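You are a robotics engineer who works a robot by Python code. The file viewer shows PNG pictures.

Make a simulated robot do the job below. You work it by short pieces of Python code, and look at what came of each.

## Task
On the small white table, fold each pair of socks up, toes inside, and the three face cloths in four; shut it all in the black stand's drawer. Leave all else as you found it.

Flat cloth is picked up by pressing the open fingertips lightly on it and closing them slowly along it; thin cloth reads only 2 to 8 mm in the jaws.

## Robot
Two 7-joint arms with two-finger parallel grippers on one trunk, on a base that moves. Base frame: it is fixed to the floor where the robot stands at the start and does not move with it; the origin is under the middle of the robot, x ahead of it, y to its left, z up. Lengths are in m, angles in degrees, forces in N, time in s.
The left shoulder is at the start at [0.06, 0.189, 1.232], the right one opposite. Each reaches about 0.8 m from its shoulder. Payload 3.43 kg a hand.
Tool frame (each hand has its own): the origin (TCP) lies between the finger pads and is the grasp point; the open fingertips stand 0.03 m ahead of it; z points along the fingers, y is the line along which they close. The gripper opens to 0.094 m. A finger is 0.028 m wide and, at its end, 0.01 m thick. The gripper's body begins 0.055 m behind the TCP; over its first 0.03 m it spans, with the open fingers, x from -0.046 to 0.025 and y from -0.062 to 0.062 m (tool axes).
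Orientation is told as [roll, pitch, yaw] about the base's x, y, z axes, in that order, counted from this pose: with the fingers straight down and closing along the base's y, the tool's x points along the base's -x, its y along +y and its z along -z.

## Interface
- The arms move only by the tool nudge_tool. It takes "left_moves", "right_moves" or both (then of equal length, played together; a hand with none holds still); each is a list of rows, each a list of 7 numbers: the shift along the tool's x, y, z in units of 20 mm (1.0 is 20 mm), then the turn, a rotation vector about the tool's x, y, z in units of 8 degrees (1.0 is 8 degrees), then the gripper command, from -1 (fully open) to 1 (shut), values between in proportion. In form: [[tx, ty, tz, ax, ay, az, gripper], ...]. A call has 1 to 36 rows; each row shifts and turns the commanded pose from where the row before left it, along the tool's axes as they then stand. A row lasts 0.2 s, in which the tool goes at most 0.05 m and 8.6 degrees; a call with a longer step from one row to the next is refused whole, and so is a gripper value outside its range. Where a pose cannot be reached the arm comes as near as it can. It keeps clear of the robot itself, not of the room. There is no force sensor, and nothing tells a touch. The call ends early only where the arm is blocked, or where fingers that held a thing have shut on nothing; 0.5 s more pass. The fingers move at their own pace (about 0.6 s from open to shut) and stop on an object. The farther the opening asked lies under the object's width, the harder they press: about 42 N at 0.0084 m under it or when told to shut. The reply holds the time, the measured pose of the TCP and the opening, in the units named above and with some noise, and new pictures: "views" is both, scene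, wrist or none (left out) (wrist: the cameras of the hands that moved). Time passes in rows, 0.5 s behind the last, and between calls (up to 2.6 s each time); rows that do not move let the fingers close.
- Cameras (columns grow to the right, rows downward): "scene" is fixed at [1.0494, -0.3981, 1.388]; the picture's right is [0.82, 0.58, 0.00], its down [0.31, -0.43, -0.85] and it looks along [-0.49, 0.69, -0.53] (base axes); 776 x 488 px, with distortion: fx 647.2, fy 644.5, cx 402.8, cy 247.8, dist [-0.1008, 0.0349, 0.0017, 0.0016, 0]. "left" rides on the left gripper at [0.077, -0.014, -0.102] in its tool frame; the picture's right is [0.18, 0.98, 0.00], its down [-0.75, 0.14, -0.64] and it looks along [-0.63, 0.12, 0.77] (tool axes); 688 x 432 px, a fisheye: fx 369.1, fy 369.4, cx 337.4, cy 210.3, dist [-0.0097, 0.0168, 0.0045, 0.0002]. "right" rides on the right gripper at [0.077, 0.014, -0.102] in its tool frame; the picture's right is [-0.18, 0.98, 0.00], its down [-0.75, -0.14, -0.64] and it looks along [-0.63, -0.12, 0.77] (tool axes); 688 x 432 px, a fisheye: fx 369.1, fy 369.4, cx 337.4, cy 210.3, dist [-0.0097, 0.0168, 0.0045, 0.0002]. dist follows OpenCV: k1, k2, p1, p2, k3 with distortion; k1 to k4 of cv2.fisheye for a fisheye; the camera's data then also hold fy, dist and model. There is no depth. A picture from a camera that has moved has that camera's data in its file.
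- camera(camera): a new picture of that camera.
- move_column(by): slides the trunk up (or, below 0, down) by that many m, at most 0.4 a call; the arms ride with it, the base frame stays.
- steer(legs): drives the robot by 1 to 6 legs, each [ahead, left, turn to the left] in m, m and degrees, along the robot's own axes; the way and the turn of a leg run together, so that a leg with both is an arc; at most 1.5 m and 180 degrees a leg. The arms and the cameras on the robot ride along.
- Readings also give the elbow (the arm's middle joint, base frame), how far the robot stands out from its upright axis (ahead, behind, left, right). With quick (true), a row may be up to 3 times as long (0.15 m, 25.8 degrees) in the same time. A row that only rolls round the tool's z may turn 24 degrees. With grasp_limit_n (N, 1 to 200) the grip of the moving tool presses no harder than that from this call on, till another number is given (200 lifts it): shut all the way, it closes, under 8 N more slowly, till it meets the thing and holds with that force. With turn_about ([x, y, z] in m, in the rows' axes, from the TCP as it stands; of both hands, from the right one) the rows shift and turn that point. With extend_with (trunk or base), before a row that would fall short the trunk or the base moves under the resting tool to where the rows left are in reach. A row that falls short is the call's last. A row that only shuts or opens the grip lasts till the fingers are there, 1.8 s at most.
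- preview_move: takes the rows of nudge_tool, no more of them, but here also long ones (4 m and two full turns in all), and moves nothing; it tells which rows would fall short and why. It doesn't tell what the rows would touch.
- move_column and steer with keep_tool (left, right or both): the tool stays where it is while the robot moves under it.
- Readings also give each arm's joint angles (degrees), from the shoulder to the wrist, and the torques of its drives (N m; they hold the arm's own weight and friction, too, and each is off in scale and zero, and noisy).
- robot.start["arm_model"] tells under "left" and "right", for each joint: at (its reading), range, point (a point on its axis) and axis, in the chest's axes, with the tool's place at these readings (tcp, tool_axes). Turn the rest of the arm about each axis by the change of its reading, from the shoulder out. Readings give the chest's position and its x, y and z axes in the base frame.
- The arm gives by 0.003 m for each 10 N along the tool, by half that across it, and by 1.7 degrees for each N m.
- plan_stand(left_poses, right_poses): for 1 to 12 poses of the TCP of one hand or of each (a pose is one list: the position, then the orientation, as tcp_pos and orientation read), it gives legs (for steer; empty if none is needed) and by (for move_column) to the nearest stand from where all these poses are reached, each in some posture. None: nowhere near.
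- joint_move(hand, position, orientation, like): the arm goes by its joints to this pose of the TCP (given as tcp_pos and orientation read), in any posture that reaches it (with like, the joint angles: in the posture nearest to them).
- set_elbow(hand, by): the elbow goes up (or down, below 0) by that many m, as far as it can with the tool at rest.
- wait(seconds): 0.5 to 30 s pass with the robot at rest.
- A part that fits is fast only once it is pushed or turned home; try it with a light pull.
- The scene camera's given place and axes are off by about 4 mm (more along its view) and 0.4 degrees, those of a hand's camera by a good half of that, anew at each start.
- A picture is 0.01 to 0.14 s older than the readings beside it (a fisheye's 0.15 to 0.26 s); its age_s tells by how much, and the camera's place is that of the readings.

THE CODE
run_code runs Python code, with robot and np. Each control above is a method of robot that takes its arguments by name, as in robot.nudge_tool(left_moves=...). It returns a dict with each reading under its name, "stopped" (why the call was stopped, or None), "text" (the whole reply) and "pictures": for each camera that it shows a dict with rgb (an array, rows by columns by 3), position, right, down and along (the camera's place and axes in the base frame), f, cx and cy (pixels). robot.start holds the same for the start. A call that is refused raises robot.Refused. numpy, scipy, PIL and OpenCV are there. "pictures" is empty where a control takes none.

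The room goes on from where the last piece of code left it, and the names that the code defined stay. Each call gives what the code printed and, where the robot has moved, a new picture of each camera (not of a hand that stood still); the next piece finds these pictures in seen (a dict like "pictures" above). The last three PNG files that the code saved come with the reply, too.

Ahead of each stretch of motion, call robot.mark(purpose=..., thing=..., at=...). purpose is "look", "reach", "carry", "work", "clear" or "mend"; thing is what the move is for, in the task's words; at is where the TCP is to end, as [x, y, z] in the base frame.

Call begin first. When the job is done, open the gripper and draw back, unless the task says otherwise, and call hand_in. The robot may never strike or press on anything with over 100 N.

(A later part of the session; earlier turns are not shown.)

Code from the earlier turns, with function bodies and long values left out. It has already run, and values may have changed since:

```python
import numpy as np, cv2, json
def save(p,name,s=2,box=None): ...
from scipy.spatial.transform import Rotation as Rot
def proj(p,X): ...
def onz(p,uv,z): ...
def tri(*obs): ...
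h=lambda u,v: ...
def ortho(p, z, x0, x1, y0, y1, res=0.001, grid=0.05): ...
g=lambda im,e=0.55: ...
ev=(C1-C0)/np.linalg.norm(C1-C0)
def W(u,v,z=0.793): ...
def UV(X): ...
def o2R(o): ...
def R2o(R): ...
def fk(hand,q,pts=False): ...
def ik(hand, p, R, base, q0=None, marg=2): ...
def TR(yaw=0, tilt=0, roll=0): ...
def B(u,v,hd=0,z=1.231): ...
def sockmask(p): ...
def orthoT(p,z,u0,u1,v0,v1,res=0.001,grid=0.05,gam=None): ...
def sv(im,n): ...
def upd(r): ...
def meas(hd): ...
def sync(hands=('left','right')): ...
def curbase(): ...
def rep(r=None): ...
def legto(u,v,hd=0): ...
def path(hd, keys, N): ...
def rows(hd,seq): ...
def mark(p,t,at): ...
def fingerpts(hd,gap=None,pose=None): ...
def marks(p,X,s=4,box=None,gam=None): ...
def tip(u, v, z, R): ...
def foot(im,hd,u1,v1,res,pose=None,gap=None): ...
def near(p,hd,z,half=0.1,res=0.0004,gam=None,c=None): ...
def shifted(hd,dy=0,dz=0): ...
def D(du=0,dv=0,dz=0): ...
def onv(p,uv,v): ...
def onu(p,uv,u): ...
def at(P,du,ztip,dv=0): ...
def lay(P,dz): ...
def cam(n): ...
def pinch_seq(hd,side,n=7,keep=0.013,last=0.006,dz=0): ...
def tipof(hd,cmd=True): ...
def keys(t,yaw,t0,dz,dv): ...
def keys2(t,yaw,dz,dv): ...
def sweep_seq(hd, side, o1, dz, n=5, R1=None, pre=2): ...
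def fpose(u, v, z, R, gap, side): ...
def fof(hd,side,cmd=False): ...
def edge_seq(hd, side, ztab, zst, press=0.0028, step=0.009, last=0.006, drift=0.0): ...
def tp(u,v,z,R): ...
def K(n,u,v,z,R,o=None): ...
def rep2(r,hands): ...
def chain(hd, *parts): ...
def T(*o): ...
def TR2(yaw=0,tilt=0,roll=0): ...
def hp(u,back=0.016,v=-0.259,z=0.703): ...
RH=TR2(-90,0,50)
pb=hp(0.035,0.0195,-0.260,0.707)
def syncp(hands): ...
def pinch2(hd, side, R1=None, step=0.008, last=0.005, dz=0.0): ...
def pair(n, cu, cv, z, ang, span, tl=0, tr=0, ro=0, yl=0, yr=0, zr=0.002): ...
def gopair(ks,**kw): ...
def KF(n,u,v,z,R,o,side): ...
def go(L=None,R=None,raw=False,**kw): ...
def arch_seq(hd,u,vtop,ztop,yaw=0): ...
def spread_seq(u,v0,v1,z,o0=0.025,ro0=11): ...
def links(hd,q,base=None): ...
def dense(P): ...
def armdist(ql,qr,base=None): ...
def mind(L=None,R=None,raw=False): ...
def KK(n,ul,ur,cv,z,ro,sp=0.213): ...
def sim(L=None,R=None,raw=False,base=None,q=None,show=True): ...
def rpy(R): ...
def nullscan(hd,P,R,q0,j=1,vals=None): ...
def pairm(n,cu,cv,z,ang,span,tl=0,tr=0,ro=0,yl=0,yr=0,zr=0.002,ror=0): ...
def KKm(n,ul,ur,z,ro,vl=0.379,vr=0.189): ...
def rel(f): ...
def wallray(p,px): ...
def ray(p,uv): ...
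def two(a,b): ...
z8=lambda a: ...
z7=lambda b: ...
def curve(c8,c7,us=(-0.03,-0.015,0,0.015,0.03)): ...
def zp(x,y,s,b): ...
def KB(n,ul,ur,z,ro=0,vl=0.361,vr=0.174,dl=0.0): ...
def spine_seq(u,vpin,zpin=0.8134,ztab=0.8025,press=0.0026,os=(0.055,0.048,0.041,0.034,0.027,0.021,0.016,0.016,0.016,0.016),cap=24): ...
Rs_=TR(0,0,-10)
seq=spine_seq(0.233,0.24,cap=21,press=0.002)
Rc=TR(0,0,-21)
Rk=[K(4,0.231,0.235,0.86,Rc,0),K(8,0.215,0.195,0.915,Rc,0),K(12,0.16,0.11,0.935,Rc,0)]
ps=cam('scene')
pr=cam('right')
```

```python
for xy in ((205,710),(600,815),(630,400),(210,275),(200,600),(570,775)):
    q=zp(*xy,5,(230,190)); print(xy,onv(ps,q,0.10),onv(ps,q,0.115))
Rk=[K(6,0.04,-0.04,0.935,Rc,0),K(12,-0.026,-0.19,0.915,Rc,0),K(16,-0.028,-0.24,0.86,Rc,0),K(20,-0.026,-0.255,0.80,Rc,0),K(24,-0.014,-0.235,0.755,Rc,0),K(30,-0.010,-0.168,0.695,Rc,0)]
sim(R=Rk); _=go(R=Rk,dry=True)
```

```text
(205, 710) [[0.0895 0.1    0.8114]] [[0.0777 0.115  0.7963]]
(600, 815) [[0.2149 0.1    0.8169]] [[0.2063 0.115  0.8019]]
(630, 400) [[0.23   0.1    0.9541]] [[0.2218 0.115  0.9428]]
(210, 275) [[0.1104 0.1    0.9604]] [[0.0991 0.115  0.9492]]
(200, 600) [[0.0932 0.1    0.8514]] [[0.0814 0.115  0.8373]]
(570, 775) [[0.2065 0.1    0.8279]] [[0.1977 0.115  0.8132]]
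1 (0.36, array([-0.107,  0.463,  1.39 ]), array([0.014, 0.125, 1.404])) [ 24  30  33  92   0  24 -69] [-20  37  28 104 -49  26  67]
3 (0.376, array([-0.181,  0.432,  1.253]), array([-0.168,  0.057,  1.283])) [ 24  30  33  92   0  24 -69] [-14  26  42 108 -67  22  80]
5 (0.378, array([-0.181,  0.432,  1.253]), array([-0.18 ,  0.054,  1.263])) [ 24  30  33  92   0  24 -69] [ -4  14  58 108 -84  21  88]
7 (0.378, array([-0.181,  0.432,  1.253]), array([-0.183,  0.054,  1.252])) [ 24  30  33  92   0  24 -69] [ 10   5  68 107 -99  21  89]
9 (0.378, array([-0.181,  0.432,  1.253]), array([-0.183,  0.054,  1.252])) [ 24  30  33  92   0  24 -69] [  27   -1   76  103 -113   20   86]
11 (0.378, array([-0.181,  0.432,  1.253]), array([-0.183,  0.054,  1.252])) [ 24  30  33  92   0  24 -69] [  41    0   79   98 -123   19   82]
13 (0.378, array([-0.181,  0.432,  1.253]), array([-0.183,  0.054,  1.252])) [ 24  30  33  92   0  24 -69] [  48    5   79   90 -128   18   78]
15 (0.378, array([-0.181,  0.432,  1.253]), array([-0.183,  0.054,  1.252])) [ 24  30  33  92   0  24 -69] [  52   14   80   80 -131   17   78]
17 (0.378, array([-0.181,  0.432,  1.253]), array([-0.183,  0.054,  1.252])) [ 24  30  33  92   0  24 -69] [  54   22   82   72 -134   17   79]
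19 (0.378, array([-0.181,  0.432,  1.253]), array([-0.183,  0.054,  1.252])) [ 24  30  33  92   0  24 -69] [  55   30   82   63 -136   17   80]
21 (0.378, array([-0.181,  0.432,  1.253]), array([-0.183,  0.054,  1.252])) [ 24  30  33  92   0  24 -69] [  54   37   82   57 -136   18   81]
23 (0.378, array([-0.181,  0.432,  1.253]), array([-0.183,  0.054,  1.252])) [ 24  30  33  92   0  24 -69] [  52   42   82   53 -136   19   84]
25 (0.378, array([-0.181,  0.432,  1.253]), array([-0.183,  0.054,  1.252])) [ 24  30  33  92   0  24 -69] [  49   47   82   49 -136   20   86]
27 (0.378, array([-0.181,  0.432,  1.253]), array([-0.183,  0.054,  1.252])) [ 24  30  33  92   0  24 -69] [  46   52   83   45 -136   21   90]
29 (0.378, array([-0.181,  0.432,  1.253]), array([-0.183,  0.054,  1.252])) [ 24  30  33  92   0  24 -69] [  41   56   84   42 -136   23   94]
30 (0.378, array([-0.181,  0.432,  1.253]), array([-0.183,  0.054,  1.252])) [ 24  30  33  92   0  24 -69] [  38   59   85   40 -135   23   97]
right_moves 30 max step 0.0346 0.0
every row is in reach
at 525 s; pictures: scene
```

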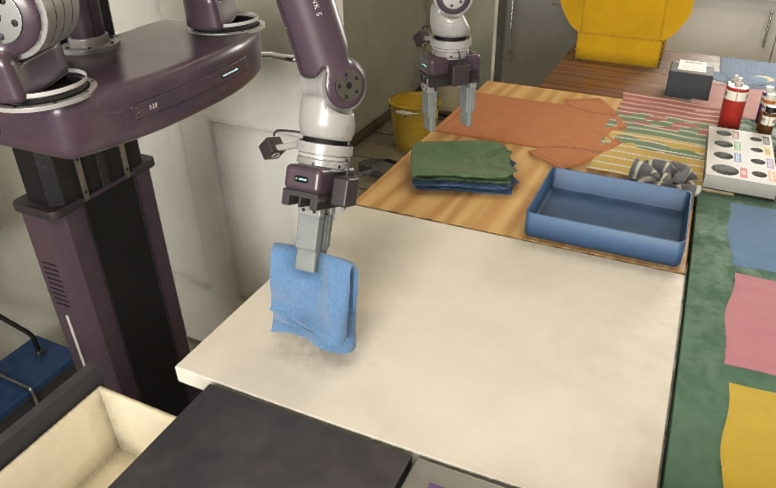

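```python
for ro in (0,-6):
    Rv=TR(0,0,ro)
    Rk=[K(6,0.05,-0.04,0.94,TR(0,0,-3),0),K(12,-0.026,-0.19,0.925,Rv,0),K(16,-0.028,-0.24,0.87,Rv,0),K(20,-0.026,-0.255,0.81,Rv,0),K(24,-0.014,-0.235,0.765,Rv,0),K(30,-0.010,-0.163,0.695,Rv,0)]
    sim(R=Rk); _=go(R=Rk,dry=True)
```

```text
1 (0.369, array([-0.118,  0.459,  1.37 ]), array([-0.017,  0.105,  1.4  ])) [ 24  30  33  92   0  24 -69] [-17  37  27 106 -46  22  62]
3 (0.378, array([-0.181,  0.432,  1.253]), array([-0.178,  0.054,  1.263])) [ 24  30  33  92   0  24 -69] [ -4  25  38 112 -59  11  63]
5 (0.378, array([-0.181,  0.432,  1.253]), array([-0.183,  0.054,  1.252])) [ 24  30  33  92   0  24 -69] [ 11  18  46 114 -69   5  57]
7 (0.378, array([-0.181,  0.432,  1.253]), array([-0.183,  0.054,  1.252])) [ 24  30  33  92   0  24 -69] [ 27  16  48 115 -77   2  49]
9 (0.378, array([-0.181,  0.432,  1.253]), array([-0.183,  0.054,  1.252])) [ 24  30  33  92   0  24 -69] [ 43  21  42 116 -84   1  41]
11 (0.378, array([-0.181,  0.432,  1.253]), array([-0.183,  0.054,  1.252])) [ 24  30  33  92   0  24 -69] [ 54  33  27 120 -90   0  35]
13 (0.378, array([-0.181,  0.432,  1.253]), array([-0.183,  0.054,  1.252])) [ 24  30  33  92   0  24 -69] [ 59  49   5 126 -92   0  33]
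15 (0.378, array([-0.181,  0.432,  1.253]), array([-0.183,  0.054,  1.252])) [ 24  30  33  92   0  24 -69] [ 61  64 -12 128 -45   0 -17]
17 (0.378, array([-0.181,  0.432,  1.253]), array([-0.183,  0.054,  1.252])) [ 24  30  33  92   0  24 -69] [ 62  67  -5 118 -34   0 -29]
19 (0.378, array([-0.181,  0.432,  1.253]), array([-0.183,  0.054,  1.252])) [ 24  30  33  92   0  24 -69] [ 63  69   1 110 -34   0 -29]
21 (0.378, array([-0.181,  0.432,  1.253]), array([-0.183,  0.054,  1.252])) [ 24  30  33  92   0  24 -69] [ 62  77  -4 109   5  -1 -68]
23 (0.378, array([-0.181,  0.432,  1.253]), array([-0.183,  0.054,  1.252])) [ 24  30  33  92   0  24 -69] [ 60  80  -4 106   2  -3 -63]
25 (0.378, array([-0.181,  0.432,  1.253]), array([-0.183,  0.054,  1.252])) [ 24  30  33  92   0  24 -69] [ 59  84  -3 105   1  -6 -60]
27 (0.378, array([-0.181,  0.432,  1.253]), array([-0.183,  0.054,  1.252])) [ 24  30  33  92   0  24 -69] [ 56  87  -1 103   1  -9 -57]
29 (0.378, array([-0.181,  0.432,  1.253]), array([-0.183,  0.054,  1.252])) [ 24  30  33  92   0  24 -69] [ 53  91   0 102   0 -13 -54]
30 (0.378, array([-0.181,  0.432,  1.253]), array([-0.183,  0.054,  1.252])) [ 24  30  33  92   0  24 -69] [ 51  93   1 102   0 -15 -52]
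right_moves 30 max step 0.0342 4.2
every row is in reach
1 (0.37, array([-0.118,  0.459,  1.37 ]), array([-0.017,  0.104,  1.401])) [ 24  30  33  92   0  24 -69] [-17  36  26 106 -46  22  61]
3 (0.378, array([-0.181,  0.432,  1.253]), array([-0.178,  0.054,  1.263])) [ 24  30  33  92   0  24 -69] [ -4  26  37 113 -58  10  61]
5 (0.378, array([-0.181,  0.432,  1.253]), array([-0.183,  0.054,  1.252])) [ 24  30  33  92   0  24 -69] [ 12  19  44 114 -67   4  55]
7 (0.378, array([-0.181,  0.432,  1.253]), array([-0.183,  0.054,  1.252])) [ 24  30  33  92   0  24 -69] [ 26  14  51 113 -75   3  49]
9 (0.378, array([-0.181,  0.432,  1.253]), array([-0.183,  0.054,  1.252])) [ 24  30  33  92   0  24 -69] [ 40  12  55 110 -83   4  42]
11 (0.378, array([-0.181,  0.432,  1.253]), array([-0.183,  0.054,  1.252])) [ 24  30  33  92   0  24 -69] [ 51  15  54 106 -88   4  37]
13 (0.378, array([-0.181,  0.432,  1.253]), array([-0.183,  0.054,  1.252])) [ 24  30  33  92   0  24 -69] [ 56  23  48 104 -90   3  33]
15 (0.378, array([-0.181,  0.432,  1.253]), array([-0.183,  0.054,  1.252])) [ 24  30  33  92   0  24 -69] [ 59  31  47  96 -91   3  32]
17 (0.378, array([-0.181,  0.432,  1.253]), array([-0.183,  0.054,  1.252])) [ 24  30  33  92   0  24 -69] [ 60  37  49  89 -92   3  31]
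19 (0.378, array([-0.181,  0.432,  1.253]), array([-0.183,  0.054,  1.252])) [ 24  30  33  92   0  24 -69] [ 61  43  50  81 -93   3  32]
21 (0.378, array([-0.181,  0.432,  1.253]), array([-0.183,  0.054,  1.252])) [ 24  30  33  92   0  24 -69] [ 60  47  54  74 -93   3  32]
23 (0.378, array([-0.181,  0.432,  1.253]), array([-0.183,  0.054,  1.252])) [ 24  30  33  92   0  24 -69] [ 58  49  59  68 -93   3  34]
25 (0.378, array([-0.181,  0.432,  1.253]), array([-0.183,  0.054,  1.252])) [ 24  30  33  92   0  24 -69] [ 56  50  65  60 -93   3  36]
27 (0.378, array([-0.181,  0.432,  1.253]), array([-0.183,  0.054,  1.252])) [ 24  30  33  92   0  24 -69] [ 54  52  73  50 -93   4  39]
29 (0.378, array([-0.181,  0.432,  1.253]), array([-0.183,  0.054,  1.252])) [ 24  30  33  92   0  24 -69] [ 50  54  82  40 -93   4  42]
30 (0.378, array([-0.181,  0.432,  1.253]), array([-0.183,  0.054,  1.252])) [ 24  30  33  92   0  24 -69] [ 48  56  85  34 -92   4  44]
right_moves 30 max step 0.0344 4.6
every row is in reach
at 525 s; pictures: scene
```

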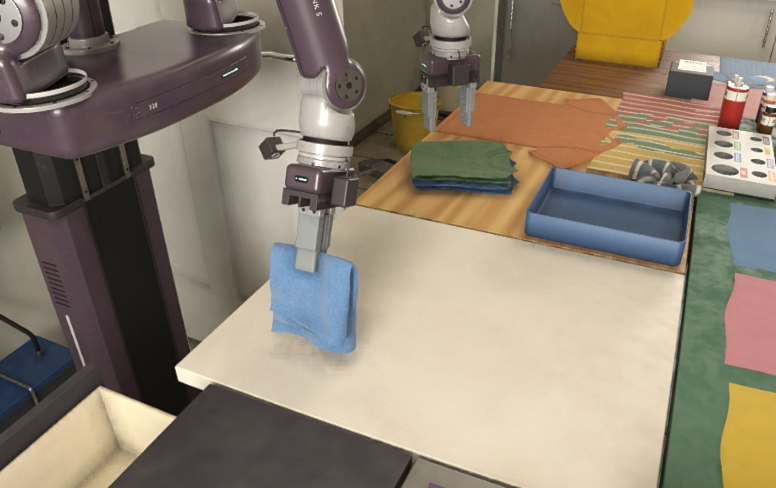

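```python
Rv=TR(0,0,0)
Rk=[K(5,0.135,0.055,0.942,Rv,0),K(9,0.05,-0.07,0.94,Rv,0),K(14,-0.026,-0.19,0.925,Rv,0),K(18,-0.028,-0.24,0.87,Rv,0),K(22,-0.026,-0.255,0.81,Rv,0),K(26,-0.014,-0.235,0.765,Rv,0),K(32,-0.010,-0.163,0.695,Rv,0)]
sim(R=Rk); _=go(R=Rk,dry=True)
```

```text
1 (0.365, array([-0.118,  0.459,  1.37 ]), array([-0.011,  0.11 ,  1.396])) [ 24  30  33  92   0  24 -69] [-18  40  22 104 -37  24  54]
3 (0.376, array([-0.181,  0.432,  1.253]), array([-0.162,  0.057,  1.279])) [ 24  30  33  92   0  24 -69] [ -9  39  17 113 -21  12  29]
5 (0.378, array([-0.181,  0.432,  1.253]), array([-0.183,  0.054,  1.252])) [ 24  30  33  92   0  24 -69] [  0  38  17 118   0   8   1]
7 (0.378, array([-0.181,  0.432,  1.253]), array([-0.183,  0.054,  1.252])) [ 24  30  33  92   0  24 -69] [ 11  36  19 124  -2   2  -9]
9 (0.378, array([-0.181,  0.432,  1.253]), array([-0.183,  0.054,  1.252])) [ 24  30  33  92   0  24 -69] [ 28  37  16 130   2  -3 -30]
11 (0.378, array([-0.181,  0.432,  1.253]), array([-0.183,  0.054,  1.252])) [ 24  30  33  92   0  24 -69] [ 42  38  16 130   2  -4 -44]
13 (0.378, array([-0.181,  0.432,  1.253]), array([-0.183,  0.054,  1.252])) [ 24  30  33  92   0  24 -69] [ 54  41  14 128   3  -2 -57]
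15 (0.378, array([-0.181,  0.432,  1.253]), array([-0.183,  0.054,  1.252])) [ 24  30  33  92   0  24 -69] [ 59  43  15 120  -5   1 -54]
17 (0.378, array([-0.181,  0.432,  1.253]), array([-0.183,  0.054,  1.252])) [ 24  30  33  92   0  24 -69] [ 61  51  14 114  -3   2 -59]
19 (0.378, array([-0.181,  0.432,  1.253]), array([-0.183,  0.054,  1.252])) [ 24  30  33  92   0  24 -69] [ 62  57  13 108  -3   2 -59]
21 (0.378, array([-0.181,  0.432,  1.253]), array([-0.183,  0.054,  1.252])) [ 24  30  33  92   0  24 -69] [ 63  63  13 102  -4   1 -59]
23 (0.378, array([-0.181,  0.432,  1.253]), array([-0.183,  0.054,  1.252])) [ 24  30  33  92   0  24 -69] [ 62  66  16  96  -7   1 -56]
25 (0.378, array([-0.181,  0.432,  1.253]), array([-0.183,  0.054,  1.252])) [ 24  30  33  92   0  24 -69] [ 60  71  14  96   4  -1 -65]
27 (0.378, array([-0.181,  0.432,  1.253]), array([-0.183,  0.054,  1.252])) [ 24  30  33  92   0  24 -69] [ 59  74  16  94   2  -4 -61]
29 (0.378, array([-0.181,  0.432,  1.253]), array([-0.183,  0.054,  1.252])) [ 24  30  33  92   0  24 -69] [ 56  78  17  92   1  -7 -58]
31 (0.378, array([-0.181,  0.432,  1.253]), array([-0.183,  0.054,  1.252])) [ 24  30  33  92   0  24 -69] [ 53  81  19  91   1 -11 -54]
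32 (0.378, array([-0.181,  0.432,  1.253]), array([-0.183,  0.054,  1.252])) [ 24  30  33  92   0  24 -69] [ 51  83  20  90   0 -13 -52]
right_moves 32 max step 0.0436 6.4
every row is in reach
at 525 s; pictures: scene
```

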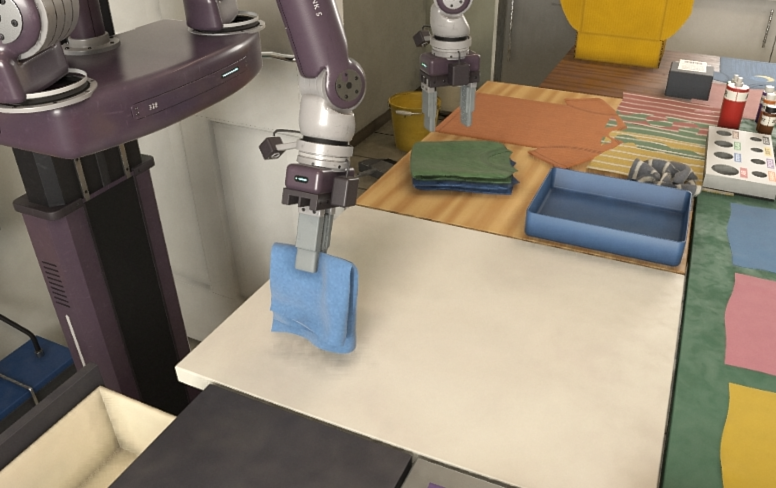

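```python
Rk=[K(5,0.135,0.06,0.942,Rv,0),K(11,0.04,-0.08,0.94,Rv,0),K(17,-0.026,-0.195,0.925,Rv,0),K(22,-0.028,-0.24,0.862,Rv,0)]
r=go(R=Rk)
pr=cam('right'); ps=cam('scene')
sv(marks(pr,None,2,None,0.6),'c.png')
sv(near(pr,'right',0.67,0.2,0.0005,0.6),'a.png')
```

```text
right tip [-0.0278 -0.2407  0.86  ] err [ 0.3 -0.7 -2. ] 0.2 gap 0.0095 q [62, 62, 2, 116, -4, 0, -58] tq [-0.82, -12.02, -7.26, -1.04] cz 1.252
at 531 s; pictures: scene, right, c.png, a.png
```

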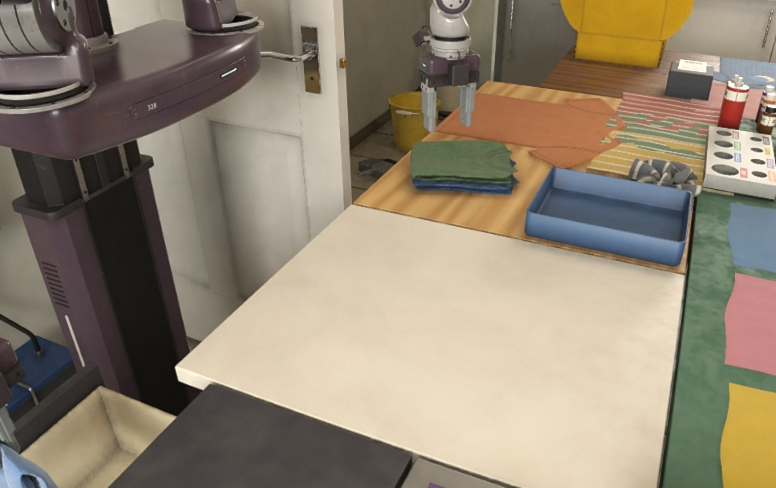

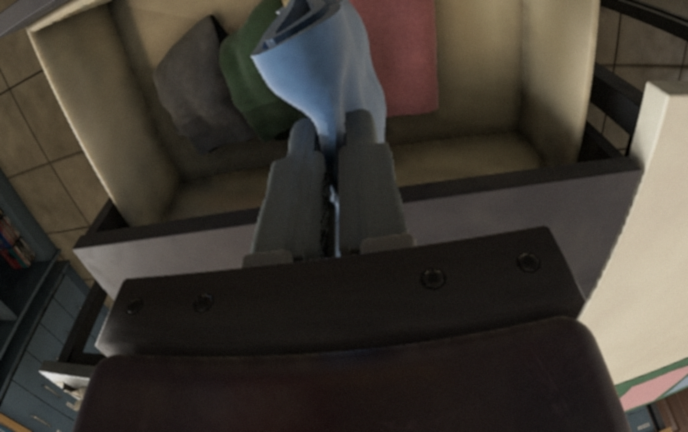

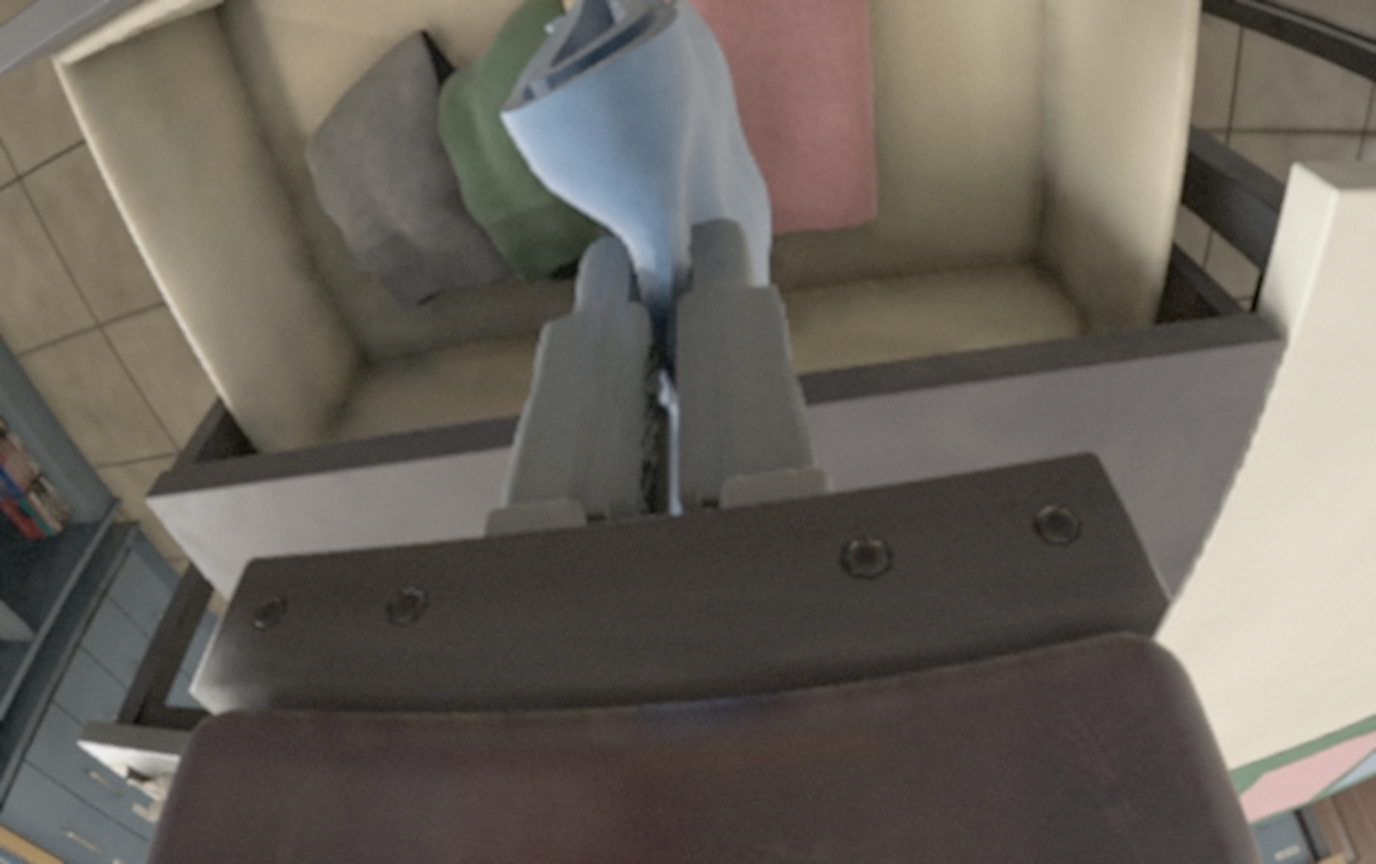

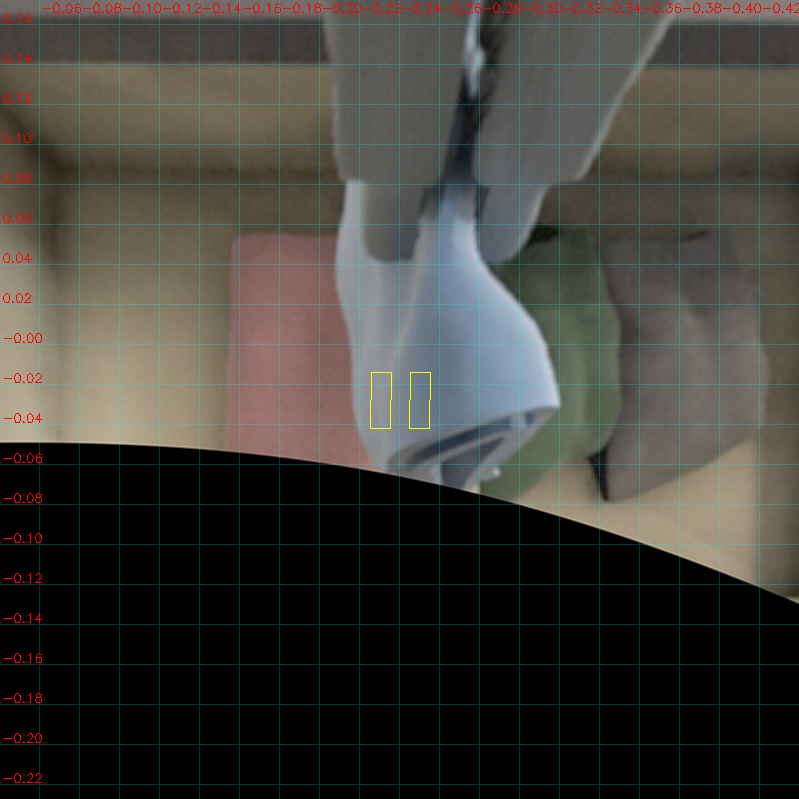

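```python
Rk=[K(4,-0.024,-0.272,0.822,Rv,0),K(7,-0.02,-0.275,0.797,Rv,0),K(10,-0.018,-0.255,0.783,Rv,0),K(14,-0.017,-0.222,0.762,Rv,0)]
r=go(R=Rk)
pr=cam('right'); ps=cam('scene')
sv(marks(pr,None,2,(60,0,620,280),0.55),'c.png')
sv(marks(ps,None,5,(0,360,200,488),0.7),'a.png')
```

```text
right tip [-0.0172 -0.2221  0.76  ] err [-0.3 -0.1 -2. ] 0.2 gap 0.0095 q [59, 78, 6, 103, -1, -6, -58] tq [-0.51, -12.26, -6.61, -0.59] cz 1.252
at 535 s; pictures: scene, right, c.png, a.png
```

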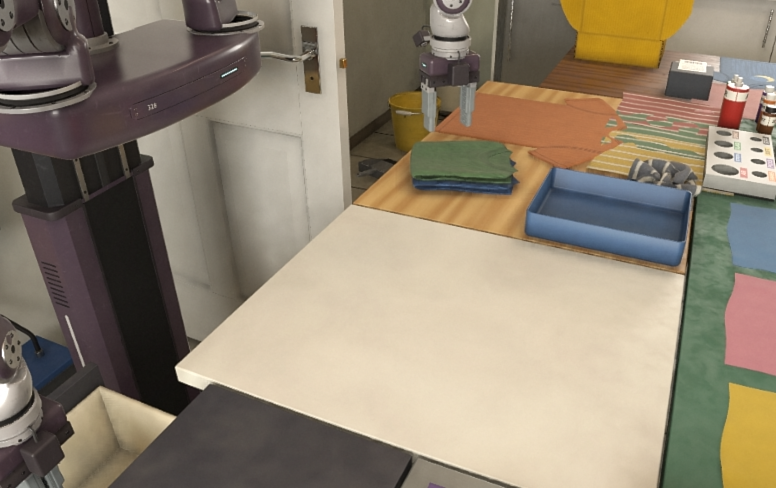

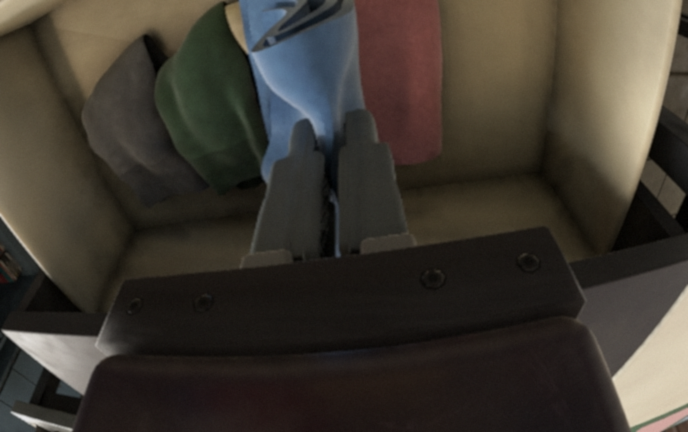

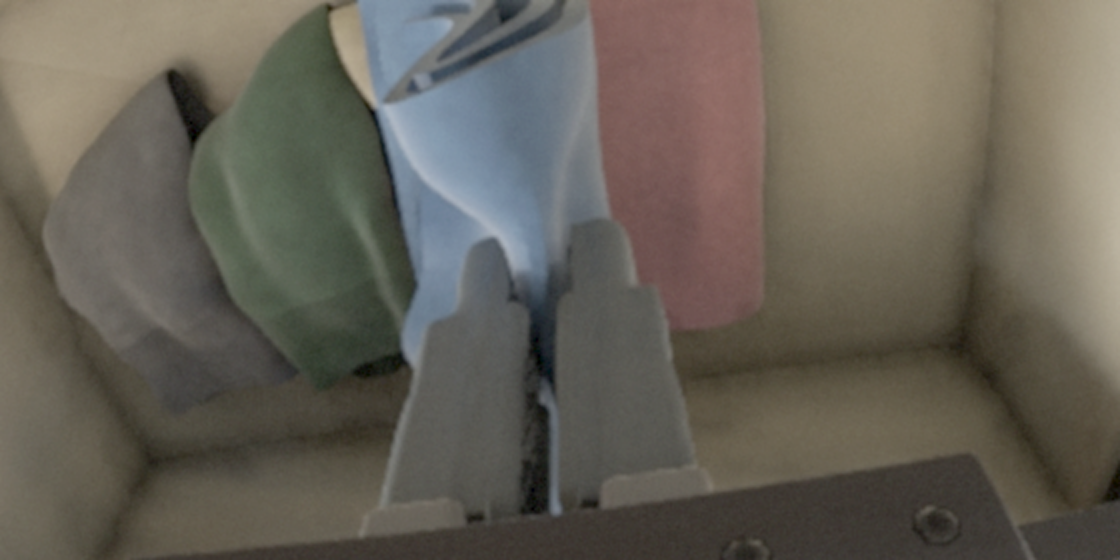

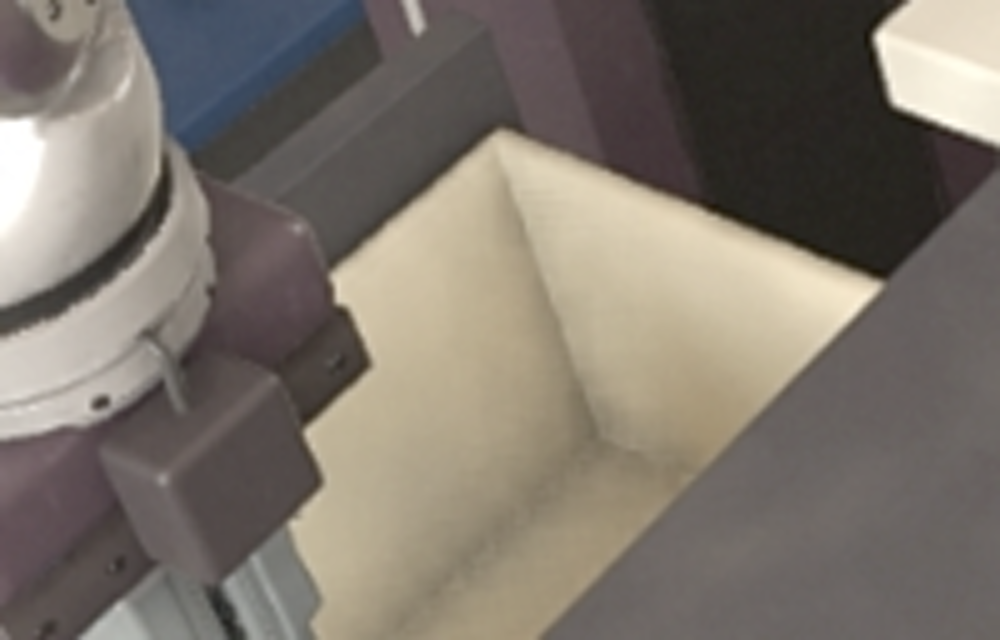

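```python
print(UV(onz(pr,np.array([[250,55.],[266,140],[262,175]]),0.69)))
Rk=[K(4,-0.016,-0.19,0.733,Rv,0),K(8,-0.015,-0.166,0.702,Rv,0)]
r=go(R=Rk)
pr=cam('right')
sv(marks(pr,None,2,(60,0,620,280),0.55),'c.png')
sv(near(pr,'right',0.685,0.15,0.0004,0.55),'a.png')
```

```text
[[-0.0482 -0.2663  0.69  ]
 [ 0.0078 -0.2728  0.69  ]
 [ 0.0331 -0.2834  0.69  ]]
right tip [-0.0151 -0.1658  0.7006] err [-0.2  0.2 -1.4] 0.2 gap 0.0097 q [53, 87, 10, 98, 0, -15, -52] tq [-0.49, -11.84, -5.09, 0.77] cz 1.252
at 537 s; pictures: scene, right, c.png, a.png
```

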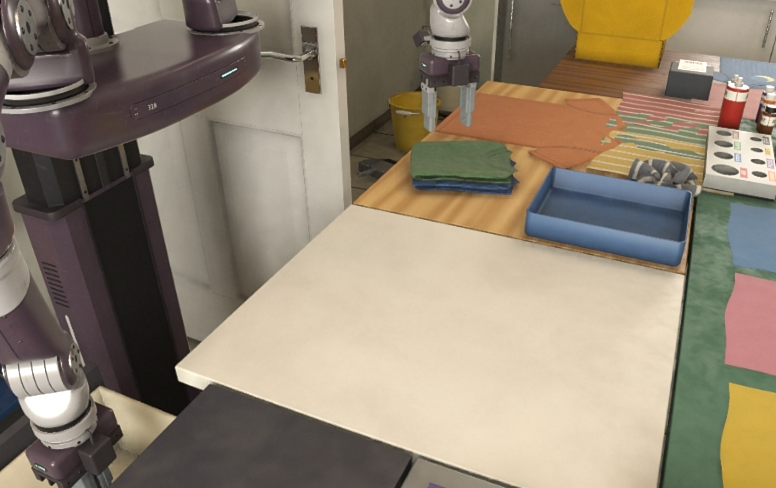

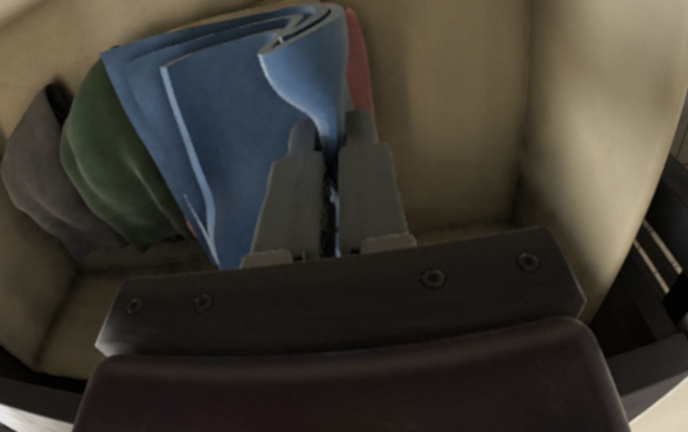

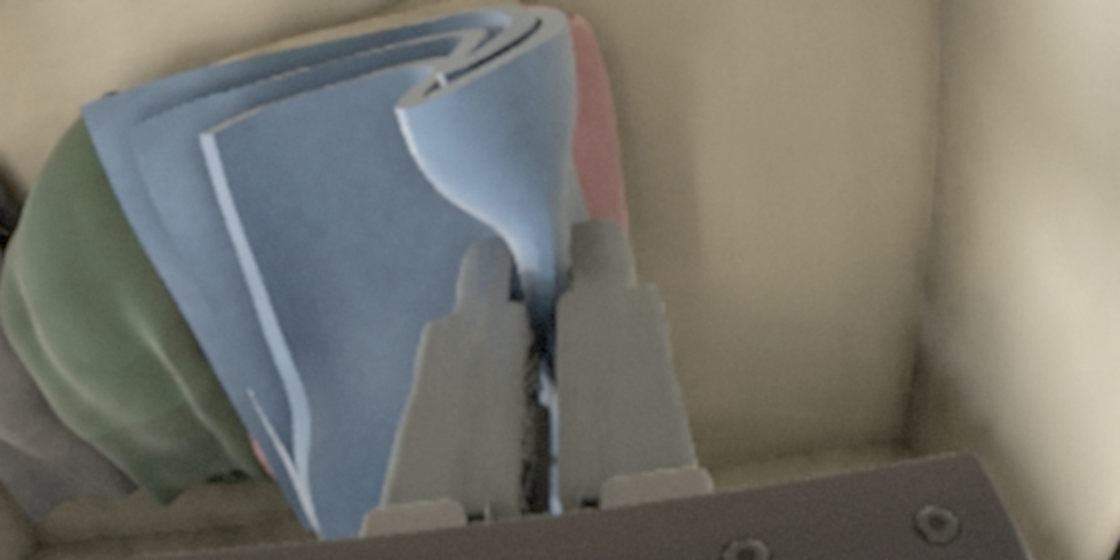

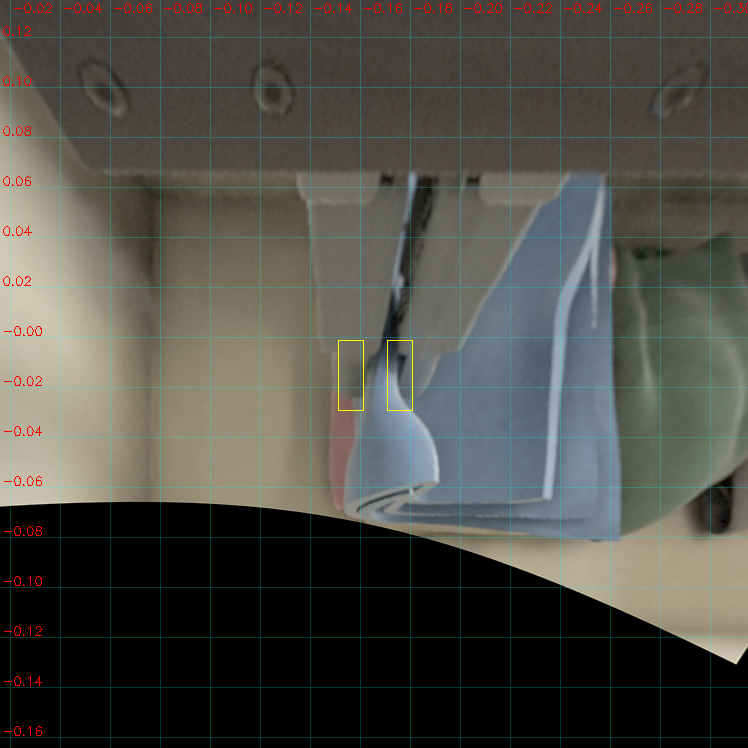

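```python
f=fof('right',-1,True); print(f)
Rk=[KF(2,-0.015,-0.1705,0.702,Rv,0.026,-1),KF(5,-0.015,-0.168,0.703,Rv,0.058,-1),KF(7,-0.016,-0.161,0.712,Rv,0.058,-1),KF(11,-0.02,-0.17,0.775,Rv,0.058,-1)]
mark('clear','blue face cloth',Rk[-1][1])
r=go(R=Rk,grasp_limit_n=200)
pr=cam('right')
sv(marks(pr,None,2,(60,0,620,280),0.55),'c.png')
sv(near(pr,'right',0.69,0.17,0.0004,0.55),'a.png')
```

```text
[-0.015 -0.166  0.702]
right tip [-0.0196 -0.1404  0.7736] err [ 0.4  0.6 -1.4] 0.2 gap 0.058 q [50, 73, 14, 114, 0, -20, -50] tq [-0.48, -10.55, -5.57, 0.57] cz 1.252
at 540 s; pictures: scene, right, c.png, a.png
```

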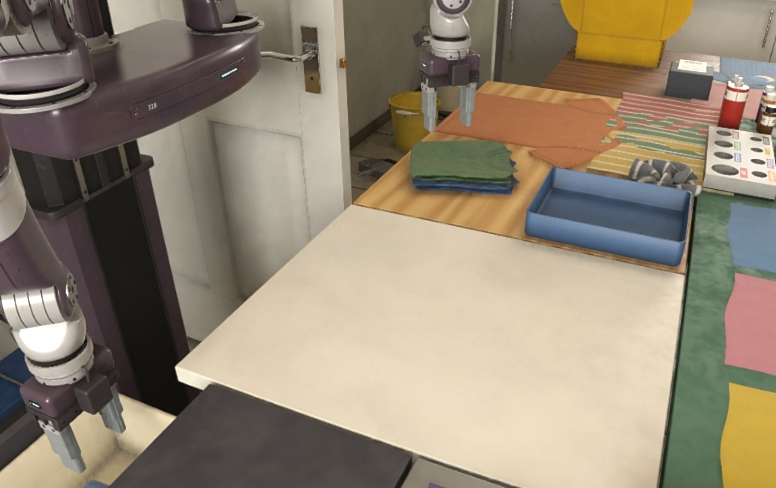

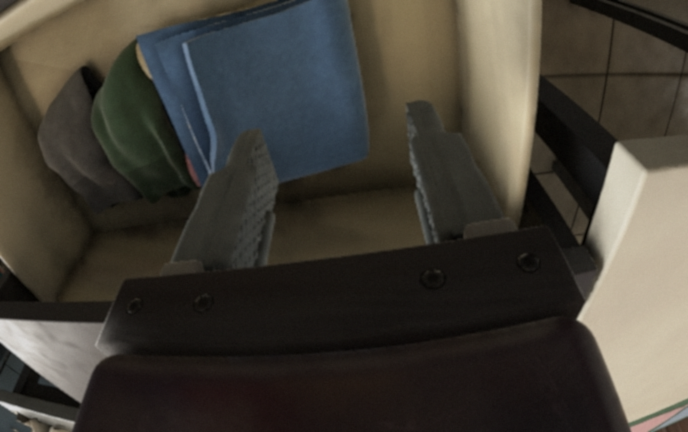

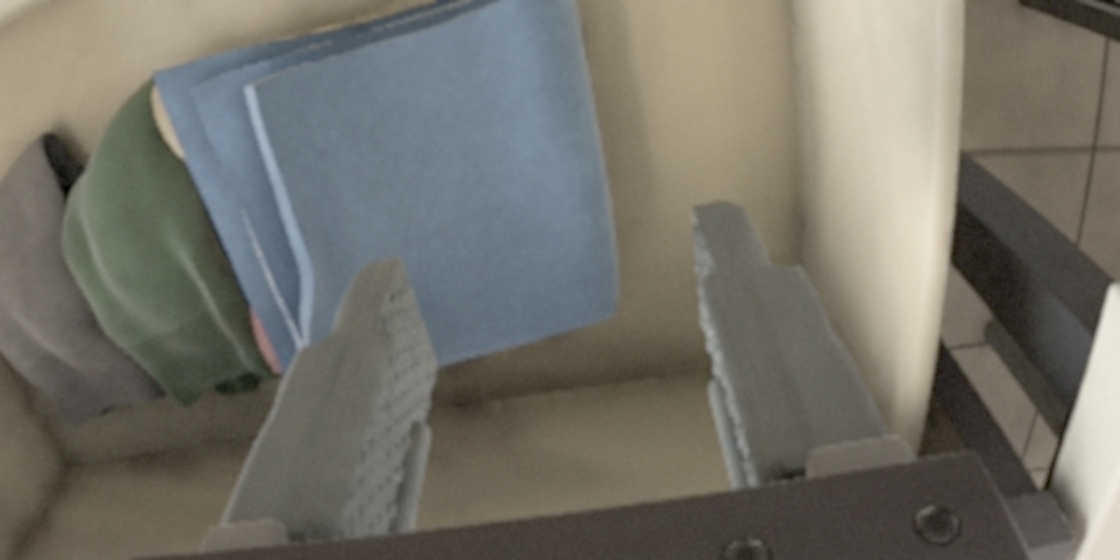

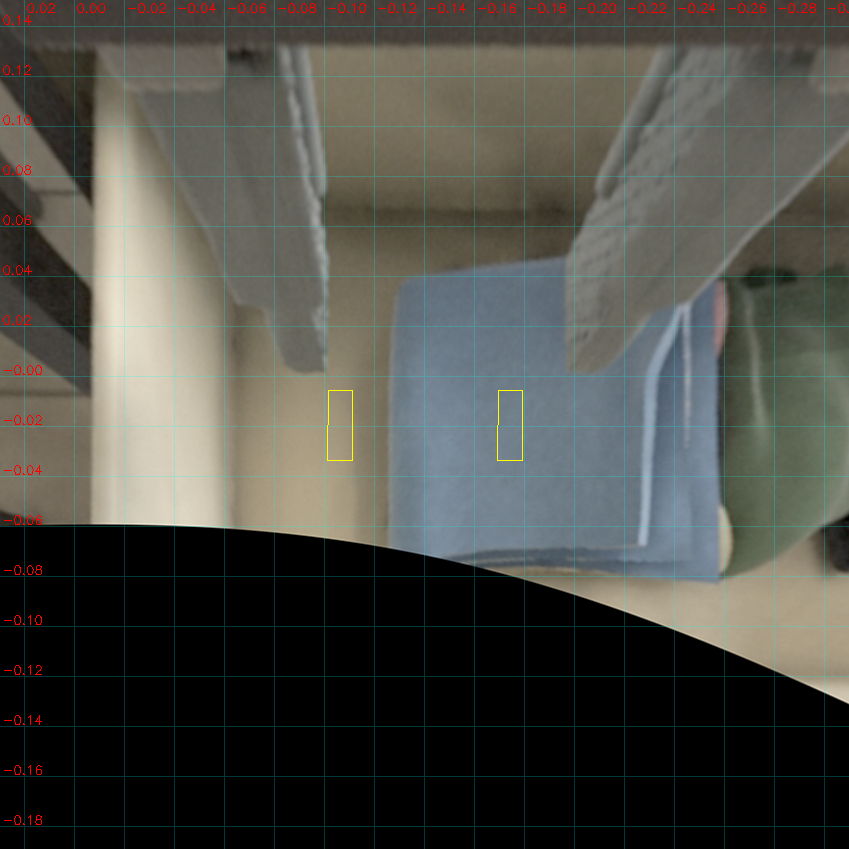

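```python
p_in=pr
print(UV(pb), UV(pb+RH[:,2]*0.0195))
print(RH.round(3)); print(TR(-90,0,50).round(3))
Rk=[K(4,-0.04,-0.16,0.84,TR(-14,0,0),0.05),K(10,-0.16,-0.22,0.86,TR(-52,0,18),0.035),K(16,-0.232,-0.252,0.81,TR(-84,0,42),0.028),(20,hp(-0.176,0.085,-0.255,0.707),RH,0.028),(24,hp(-0.176,0.0195,-0.255,0.707),RH,0.026),(34,pb,RH,0.026)]
sim(R=Rk); 
try: _=go(R=Rk[:-1],dry=True)
except Exception as e: print(e)
```

```text
[ 0.0201 -0.26    0.7195] [ 0.035 -0.26   0.707]
[[-0.204  0.629  0.75 ]
 [ 0.979  0.131  0.156]
 [ 0.     0.766 -0.643]]
[[-0.204  0.629  0.75 ]
 [ 0.979  0.131  0.156]
 [ 0.     0.766 -0.643]]
1 (0.378, array([-0.181,  0.43 ,  1.253]), array([-0.183,  0.053,  1.252])) [ 24  30  33  92   0  24 -69] [ 50  68  14 117   0 -19 -48]
3 (0.378, array([-0.181,  0.43 ,  1.253]), array([-0.183,  0.053,  1.252])) [ 24  30  33  92   0  24 -69] [ 54  62  13 122   0 -17 -45]
5 (0.378, array([-0.181,  0.43 ,  1.253]), array([-0.183,  0.053,  1.252])) [ 24  30  33  92   0  24 -69] [ 60  60  12 124  -3 -15 -39]
7 (0.378, array([-0.181,  0.43 ,  1.253]), array([-0.183,  0.053,  1.252])) [ 24  30  33  92   0  24 -69] [ 75  62   4 127 -30 -10 -13]
9 (0.378, array([-0.181,  0.43 ,  1.253]), array([-0.183,  0.053,  1.252])) [ 24  30  33  92   0  24 -69] [  90   70  -10  128 -105  -11   60]
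11 (0.378, array([-0.181,  0.43 ,  1.253]), array([-0.183,  0.053,  1.252])) [ 24  30  33  92   0  24 -69] [ 101   72  -12  122 -131  -20   87]
13 (0.378, array([-0.181,  0.43 ,  1.253]), array([-0.183,  0.053,  1.252])) [ 24  30  33  92   0  24 -69] [ 112   79  -13  112 -134  -32   93]
15 (0.378, array([-0.181,  0.43 ,  1.253]), array([-0.183,  0.053,  1.252])) [ 24  30  33  92   0  24 -69] [ 120   88  -14  102 -134  -42   96]
17 (0.378, array([-0.181,  0.43 ,  1.253]), array([-0.183,  0.053,  1.252])) [ 24  30  33  92   0  24 -69] [ 124   95  -14   93 -132  -48   96]
19 (0.378, array([-0.181,  0.43 ,  1.253]), array([-0.183,  0.053,  1.252])) [ 24  30  33  92   0  24 -69] [ 125  105  -14   83 -130  -53   97]
21 (0.378, array([-0.181,  0.43 ,  1.253]), array([-0.183,  0.053,  1.252])) [ 24  30  33  92   0  24 -69] [ 124  111  -14   76 -129  -54   98]
23 (0.378, array([-0.181,  0.43 ,  1.253]), array([-0.183,  0.053,  1.252])) [ 24  30  33  92   0  24 -69] [ 120  115  -14   73 -125  -53   97]
25 (0.378, array([-0.181,  0.43 ,  1.253]), array([-0.183,  0.053,  1.252])) [ 24  30  33  92   0  24 -69] [ 116  115  -13   75 -118  -51   94]
27 (0.378, array([-0.181,  0.43 ,  1.253]), array([-0.183,  0.053,  1.252])) [ 24  30  33  92   0  24 -69] [ 110  114  -12   78 -111  -50   90]
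29 (0.378, array([-0.181,  0.43 ,  1.253]), array([-0.183,  0.053,  1.252])) [ 24  30  33  92   0  24 -69] [ 103  113  -11   80 -102  -49   87]
31 (0.378, array([-0.181,  0.43 ,  1.253]), array([-0.183,  0.053,  1.252])) [ 24  30  33  92   0  24 -69] [ 95 113 -11  81 -93 -50  85]
33 (0.378, array([-0.181,  0.43 ,  1.253]), array([-0.183,  0.053,  1.252])) [ 24  30  33  92   0  24 -69] [ 86 113 -11  81 -84 -50  86]
34 (0.378, array([-0.181,  0.43 ,  1.253]), array([-0.183,  0.053,  1.252])) [ 24  30  33  92   0  24 -69] [ 82 113 -11  81 -80 -50  87]
right_moves 24 max step 0.0291 8.0
every row is in reach
at 540 s; pictures: scene
```

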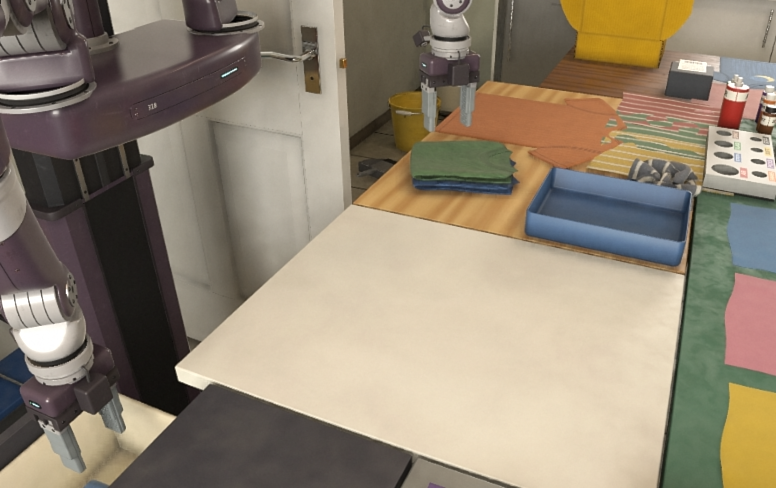

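```python
def RU(yaw,lean): return Rot.from_rotvec(-np.r_[ev,0]*np.radians(lean)).as_matrix()@TR(yaw)
print(np.abs(RU(-90,50)-RH).max())
RkA=[K(3,-0.03,-0.152,0.825,RU(-6,5),0.058),K(6,-0.07,-0.185,0.855,RU(-22,15),0.058)]
RkB=[K(11,-0.165,-0.228,0.855,RU(-54,32),0.035),K(16,-0.222,-0.252,0.80,RU(-84,47),0.028),(19,hp(-0.176,0.07,-0.255,0.707),RH,0.028)]
sim(R=RkA+RkB)
mark('reach','drawer of the black stand',hp(-0.176,0.0195,-0.255,0.707))
r=go(R=RkA)
pr=cam('right')
sv(marks(pr,None,2,(0,0,688,300),0.55),'c.png')
```

```text
2.220446049250313e-16
1 (0.378, array([-0.181,  0.43 ,  1.253]), array([-0.183,  0.053,  1.252])) [ 24  30  33  92   0  24 -69] [ 51  69  14 117  -2 -21 -48]
3 (0.378, array([-0.181,  0.43 ,  1.253]), array([-0.183,  0.053,  1.252])) [ 24  30  33  92   0  24 -69] [ 57  63  14 123 -10 -23 -42]
5 (0.378, array([-0.181,  0.43 ,  1.253]), array([-0.183,  0.053,  1.252])) [ 24  30  33  92   0  24 -69] [ 70  60  12 128 -25 -26 -31]
7 (0.378, array([-0.181,  0.43 ,  1.253]), array([-0.183,  0.053,  1.252])) [ 24  30  33  92   0  24 -69] [ 85  62   8 128 -44 -27 -16]
9 (0.378, array([-0.181,  0.43 ,  1.253]), array([-0.183,  0.053,  1.252])) [ 24  30  33  92   0  24 -69] [100  67   2 126 -69 -27   7]
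11 (0.378, array([-0.181,  0.43 ,  1.253]), array([-0.183,  0.053,  1.252])) [ 24  30  33  92   0  24 -69] [111  72  -4 121 -95 -30  36]
13 (0.378, array([-0.181,  0.43 ,  1.253]), array([-0.183,  0.053,  1.252])) [ 24  30  33  92   0  24 -69] [ 118   79   -7  112 -115  -37   63]
15 (0.378, array([-0.181,  0.43 ,  1.253]), array([-0.183,  0.053,  1.252])) [ 24  30  33  92   0  24 -69] [ 124   89  -10   99 -125  -46   82]
17 (0.378, array([-0.181,  0.43 ,  1.253]), array([-0.183,  0.053,  1.252])) [ 24  30  33  92   0  24 -69] [ 125   98  -11   89 -128  -51   91]
19 (0.378, array([-0.181,  0.43 ,  1.253]), array([-0.183,  0.053,  1.252])) [ 24  30  33  92   0  24 -69] [ 123  108  -12   76 -128  -54   97]
right tip [-0.0699 -0.1853  0.8502] err [ 0.1 -0.4 -1.9] 0.2 gap 0.058 q [78, 60, 12, 127, -35, -26, -23] tq [-1.01, -10.24, -5.24, 0.55] cz 1.252
at 541 s; pictures: scene, right, c.png
```

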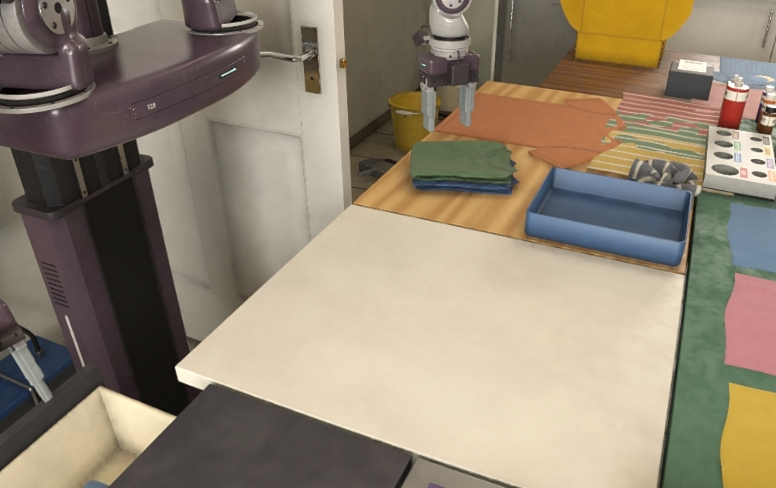

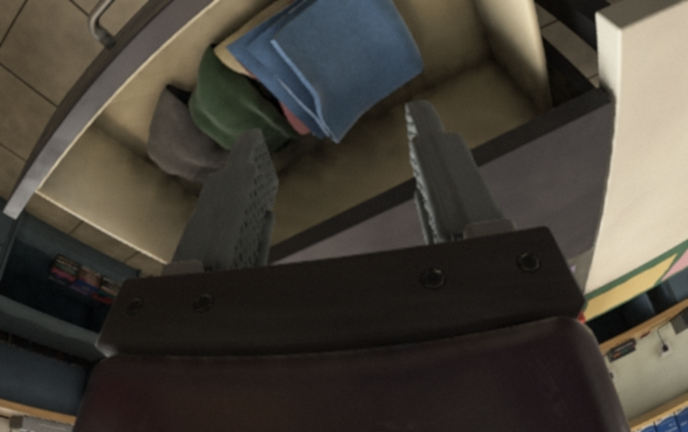

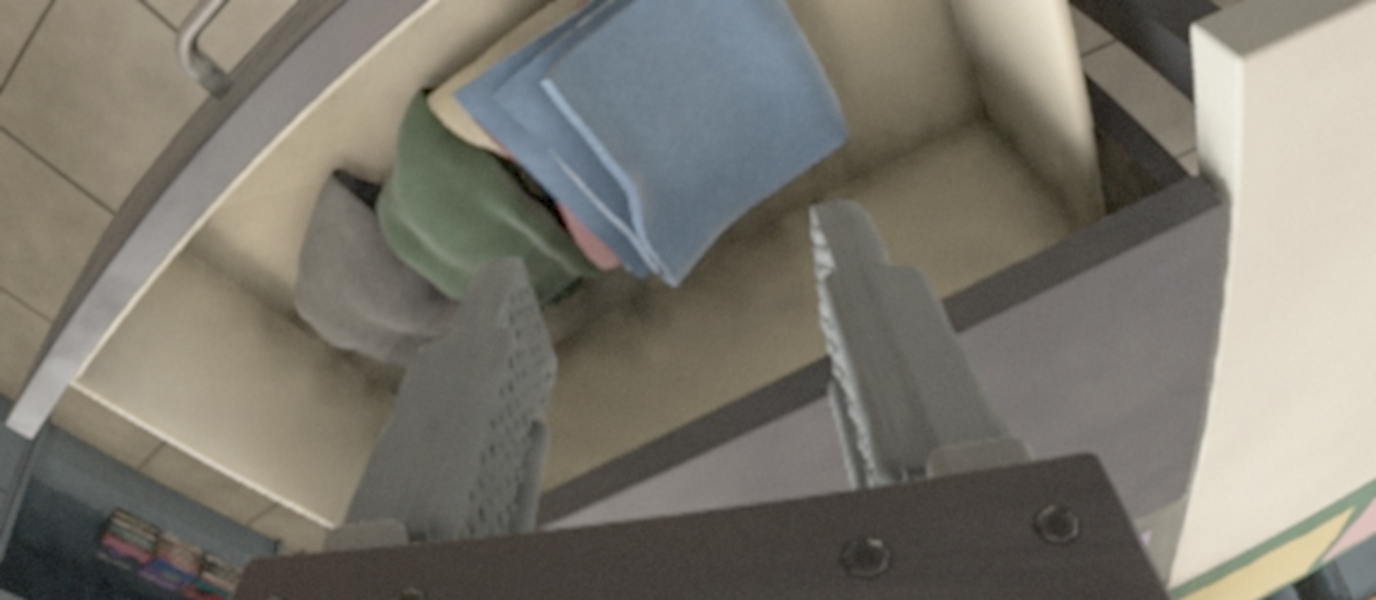

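```python
A=lambda x,y: zp(x,y,2,(60,0))[0]; Bq=lambda x,y: zp(x,y,2,(0,0))[0]
for nm,a,b in (('top hem near',(248,90),(545,82)),('layer2 near',(155,72),(457,96)),('layer3 near',(190,90),(492,98)),('spine far',(617,312),(847,140)),('hem kink',(308,272),(632,190))):
    print(nm,T((p_in,A(*a)),(pr,Bq(*b))))
sv(marks(pr,None,5,(140,0,440,190),0.55),'c.png')
sv(orthoT(pr,0.68,-0.13,0.12,-0.47,-0.05,0.0004,0.05,0.55),'a.png')
```

```text
top hem near (array([-0.0688, -0.2192,  0.7069]), [0.0005, 0.0005])
layer2 near (array([-0.083 , -0.2518,  0.6976]), [0.0002, 0.0002])
layer3 near (array([-0.0737, -0.2414,  0.6991]), [0.0002, 0.0002])
spine far (array([ 0.0435, -0.1312,  0.6811]), [0.0015, 0.0015])
hem kink (array([-0.0091, -0.2203,  0.7108]), [0.0001, 0.0001])
at 541 s; pictures: c.png, a.png
```

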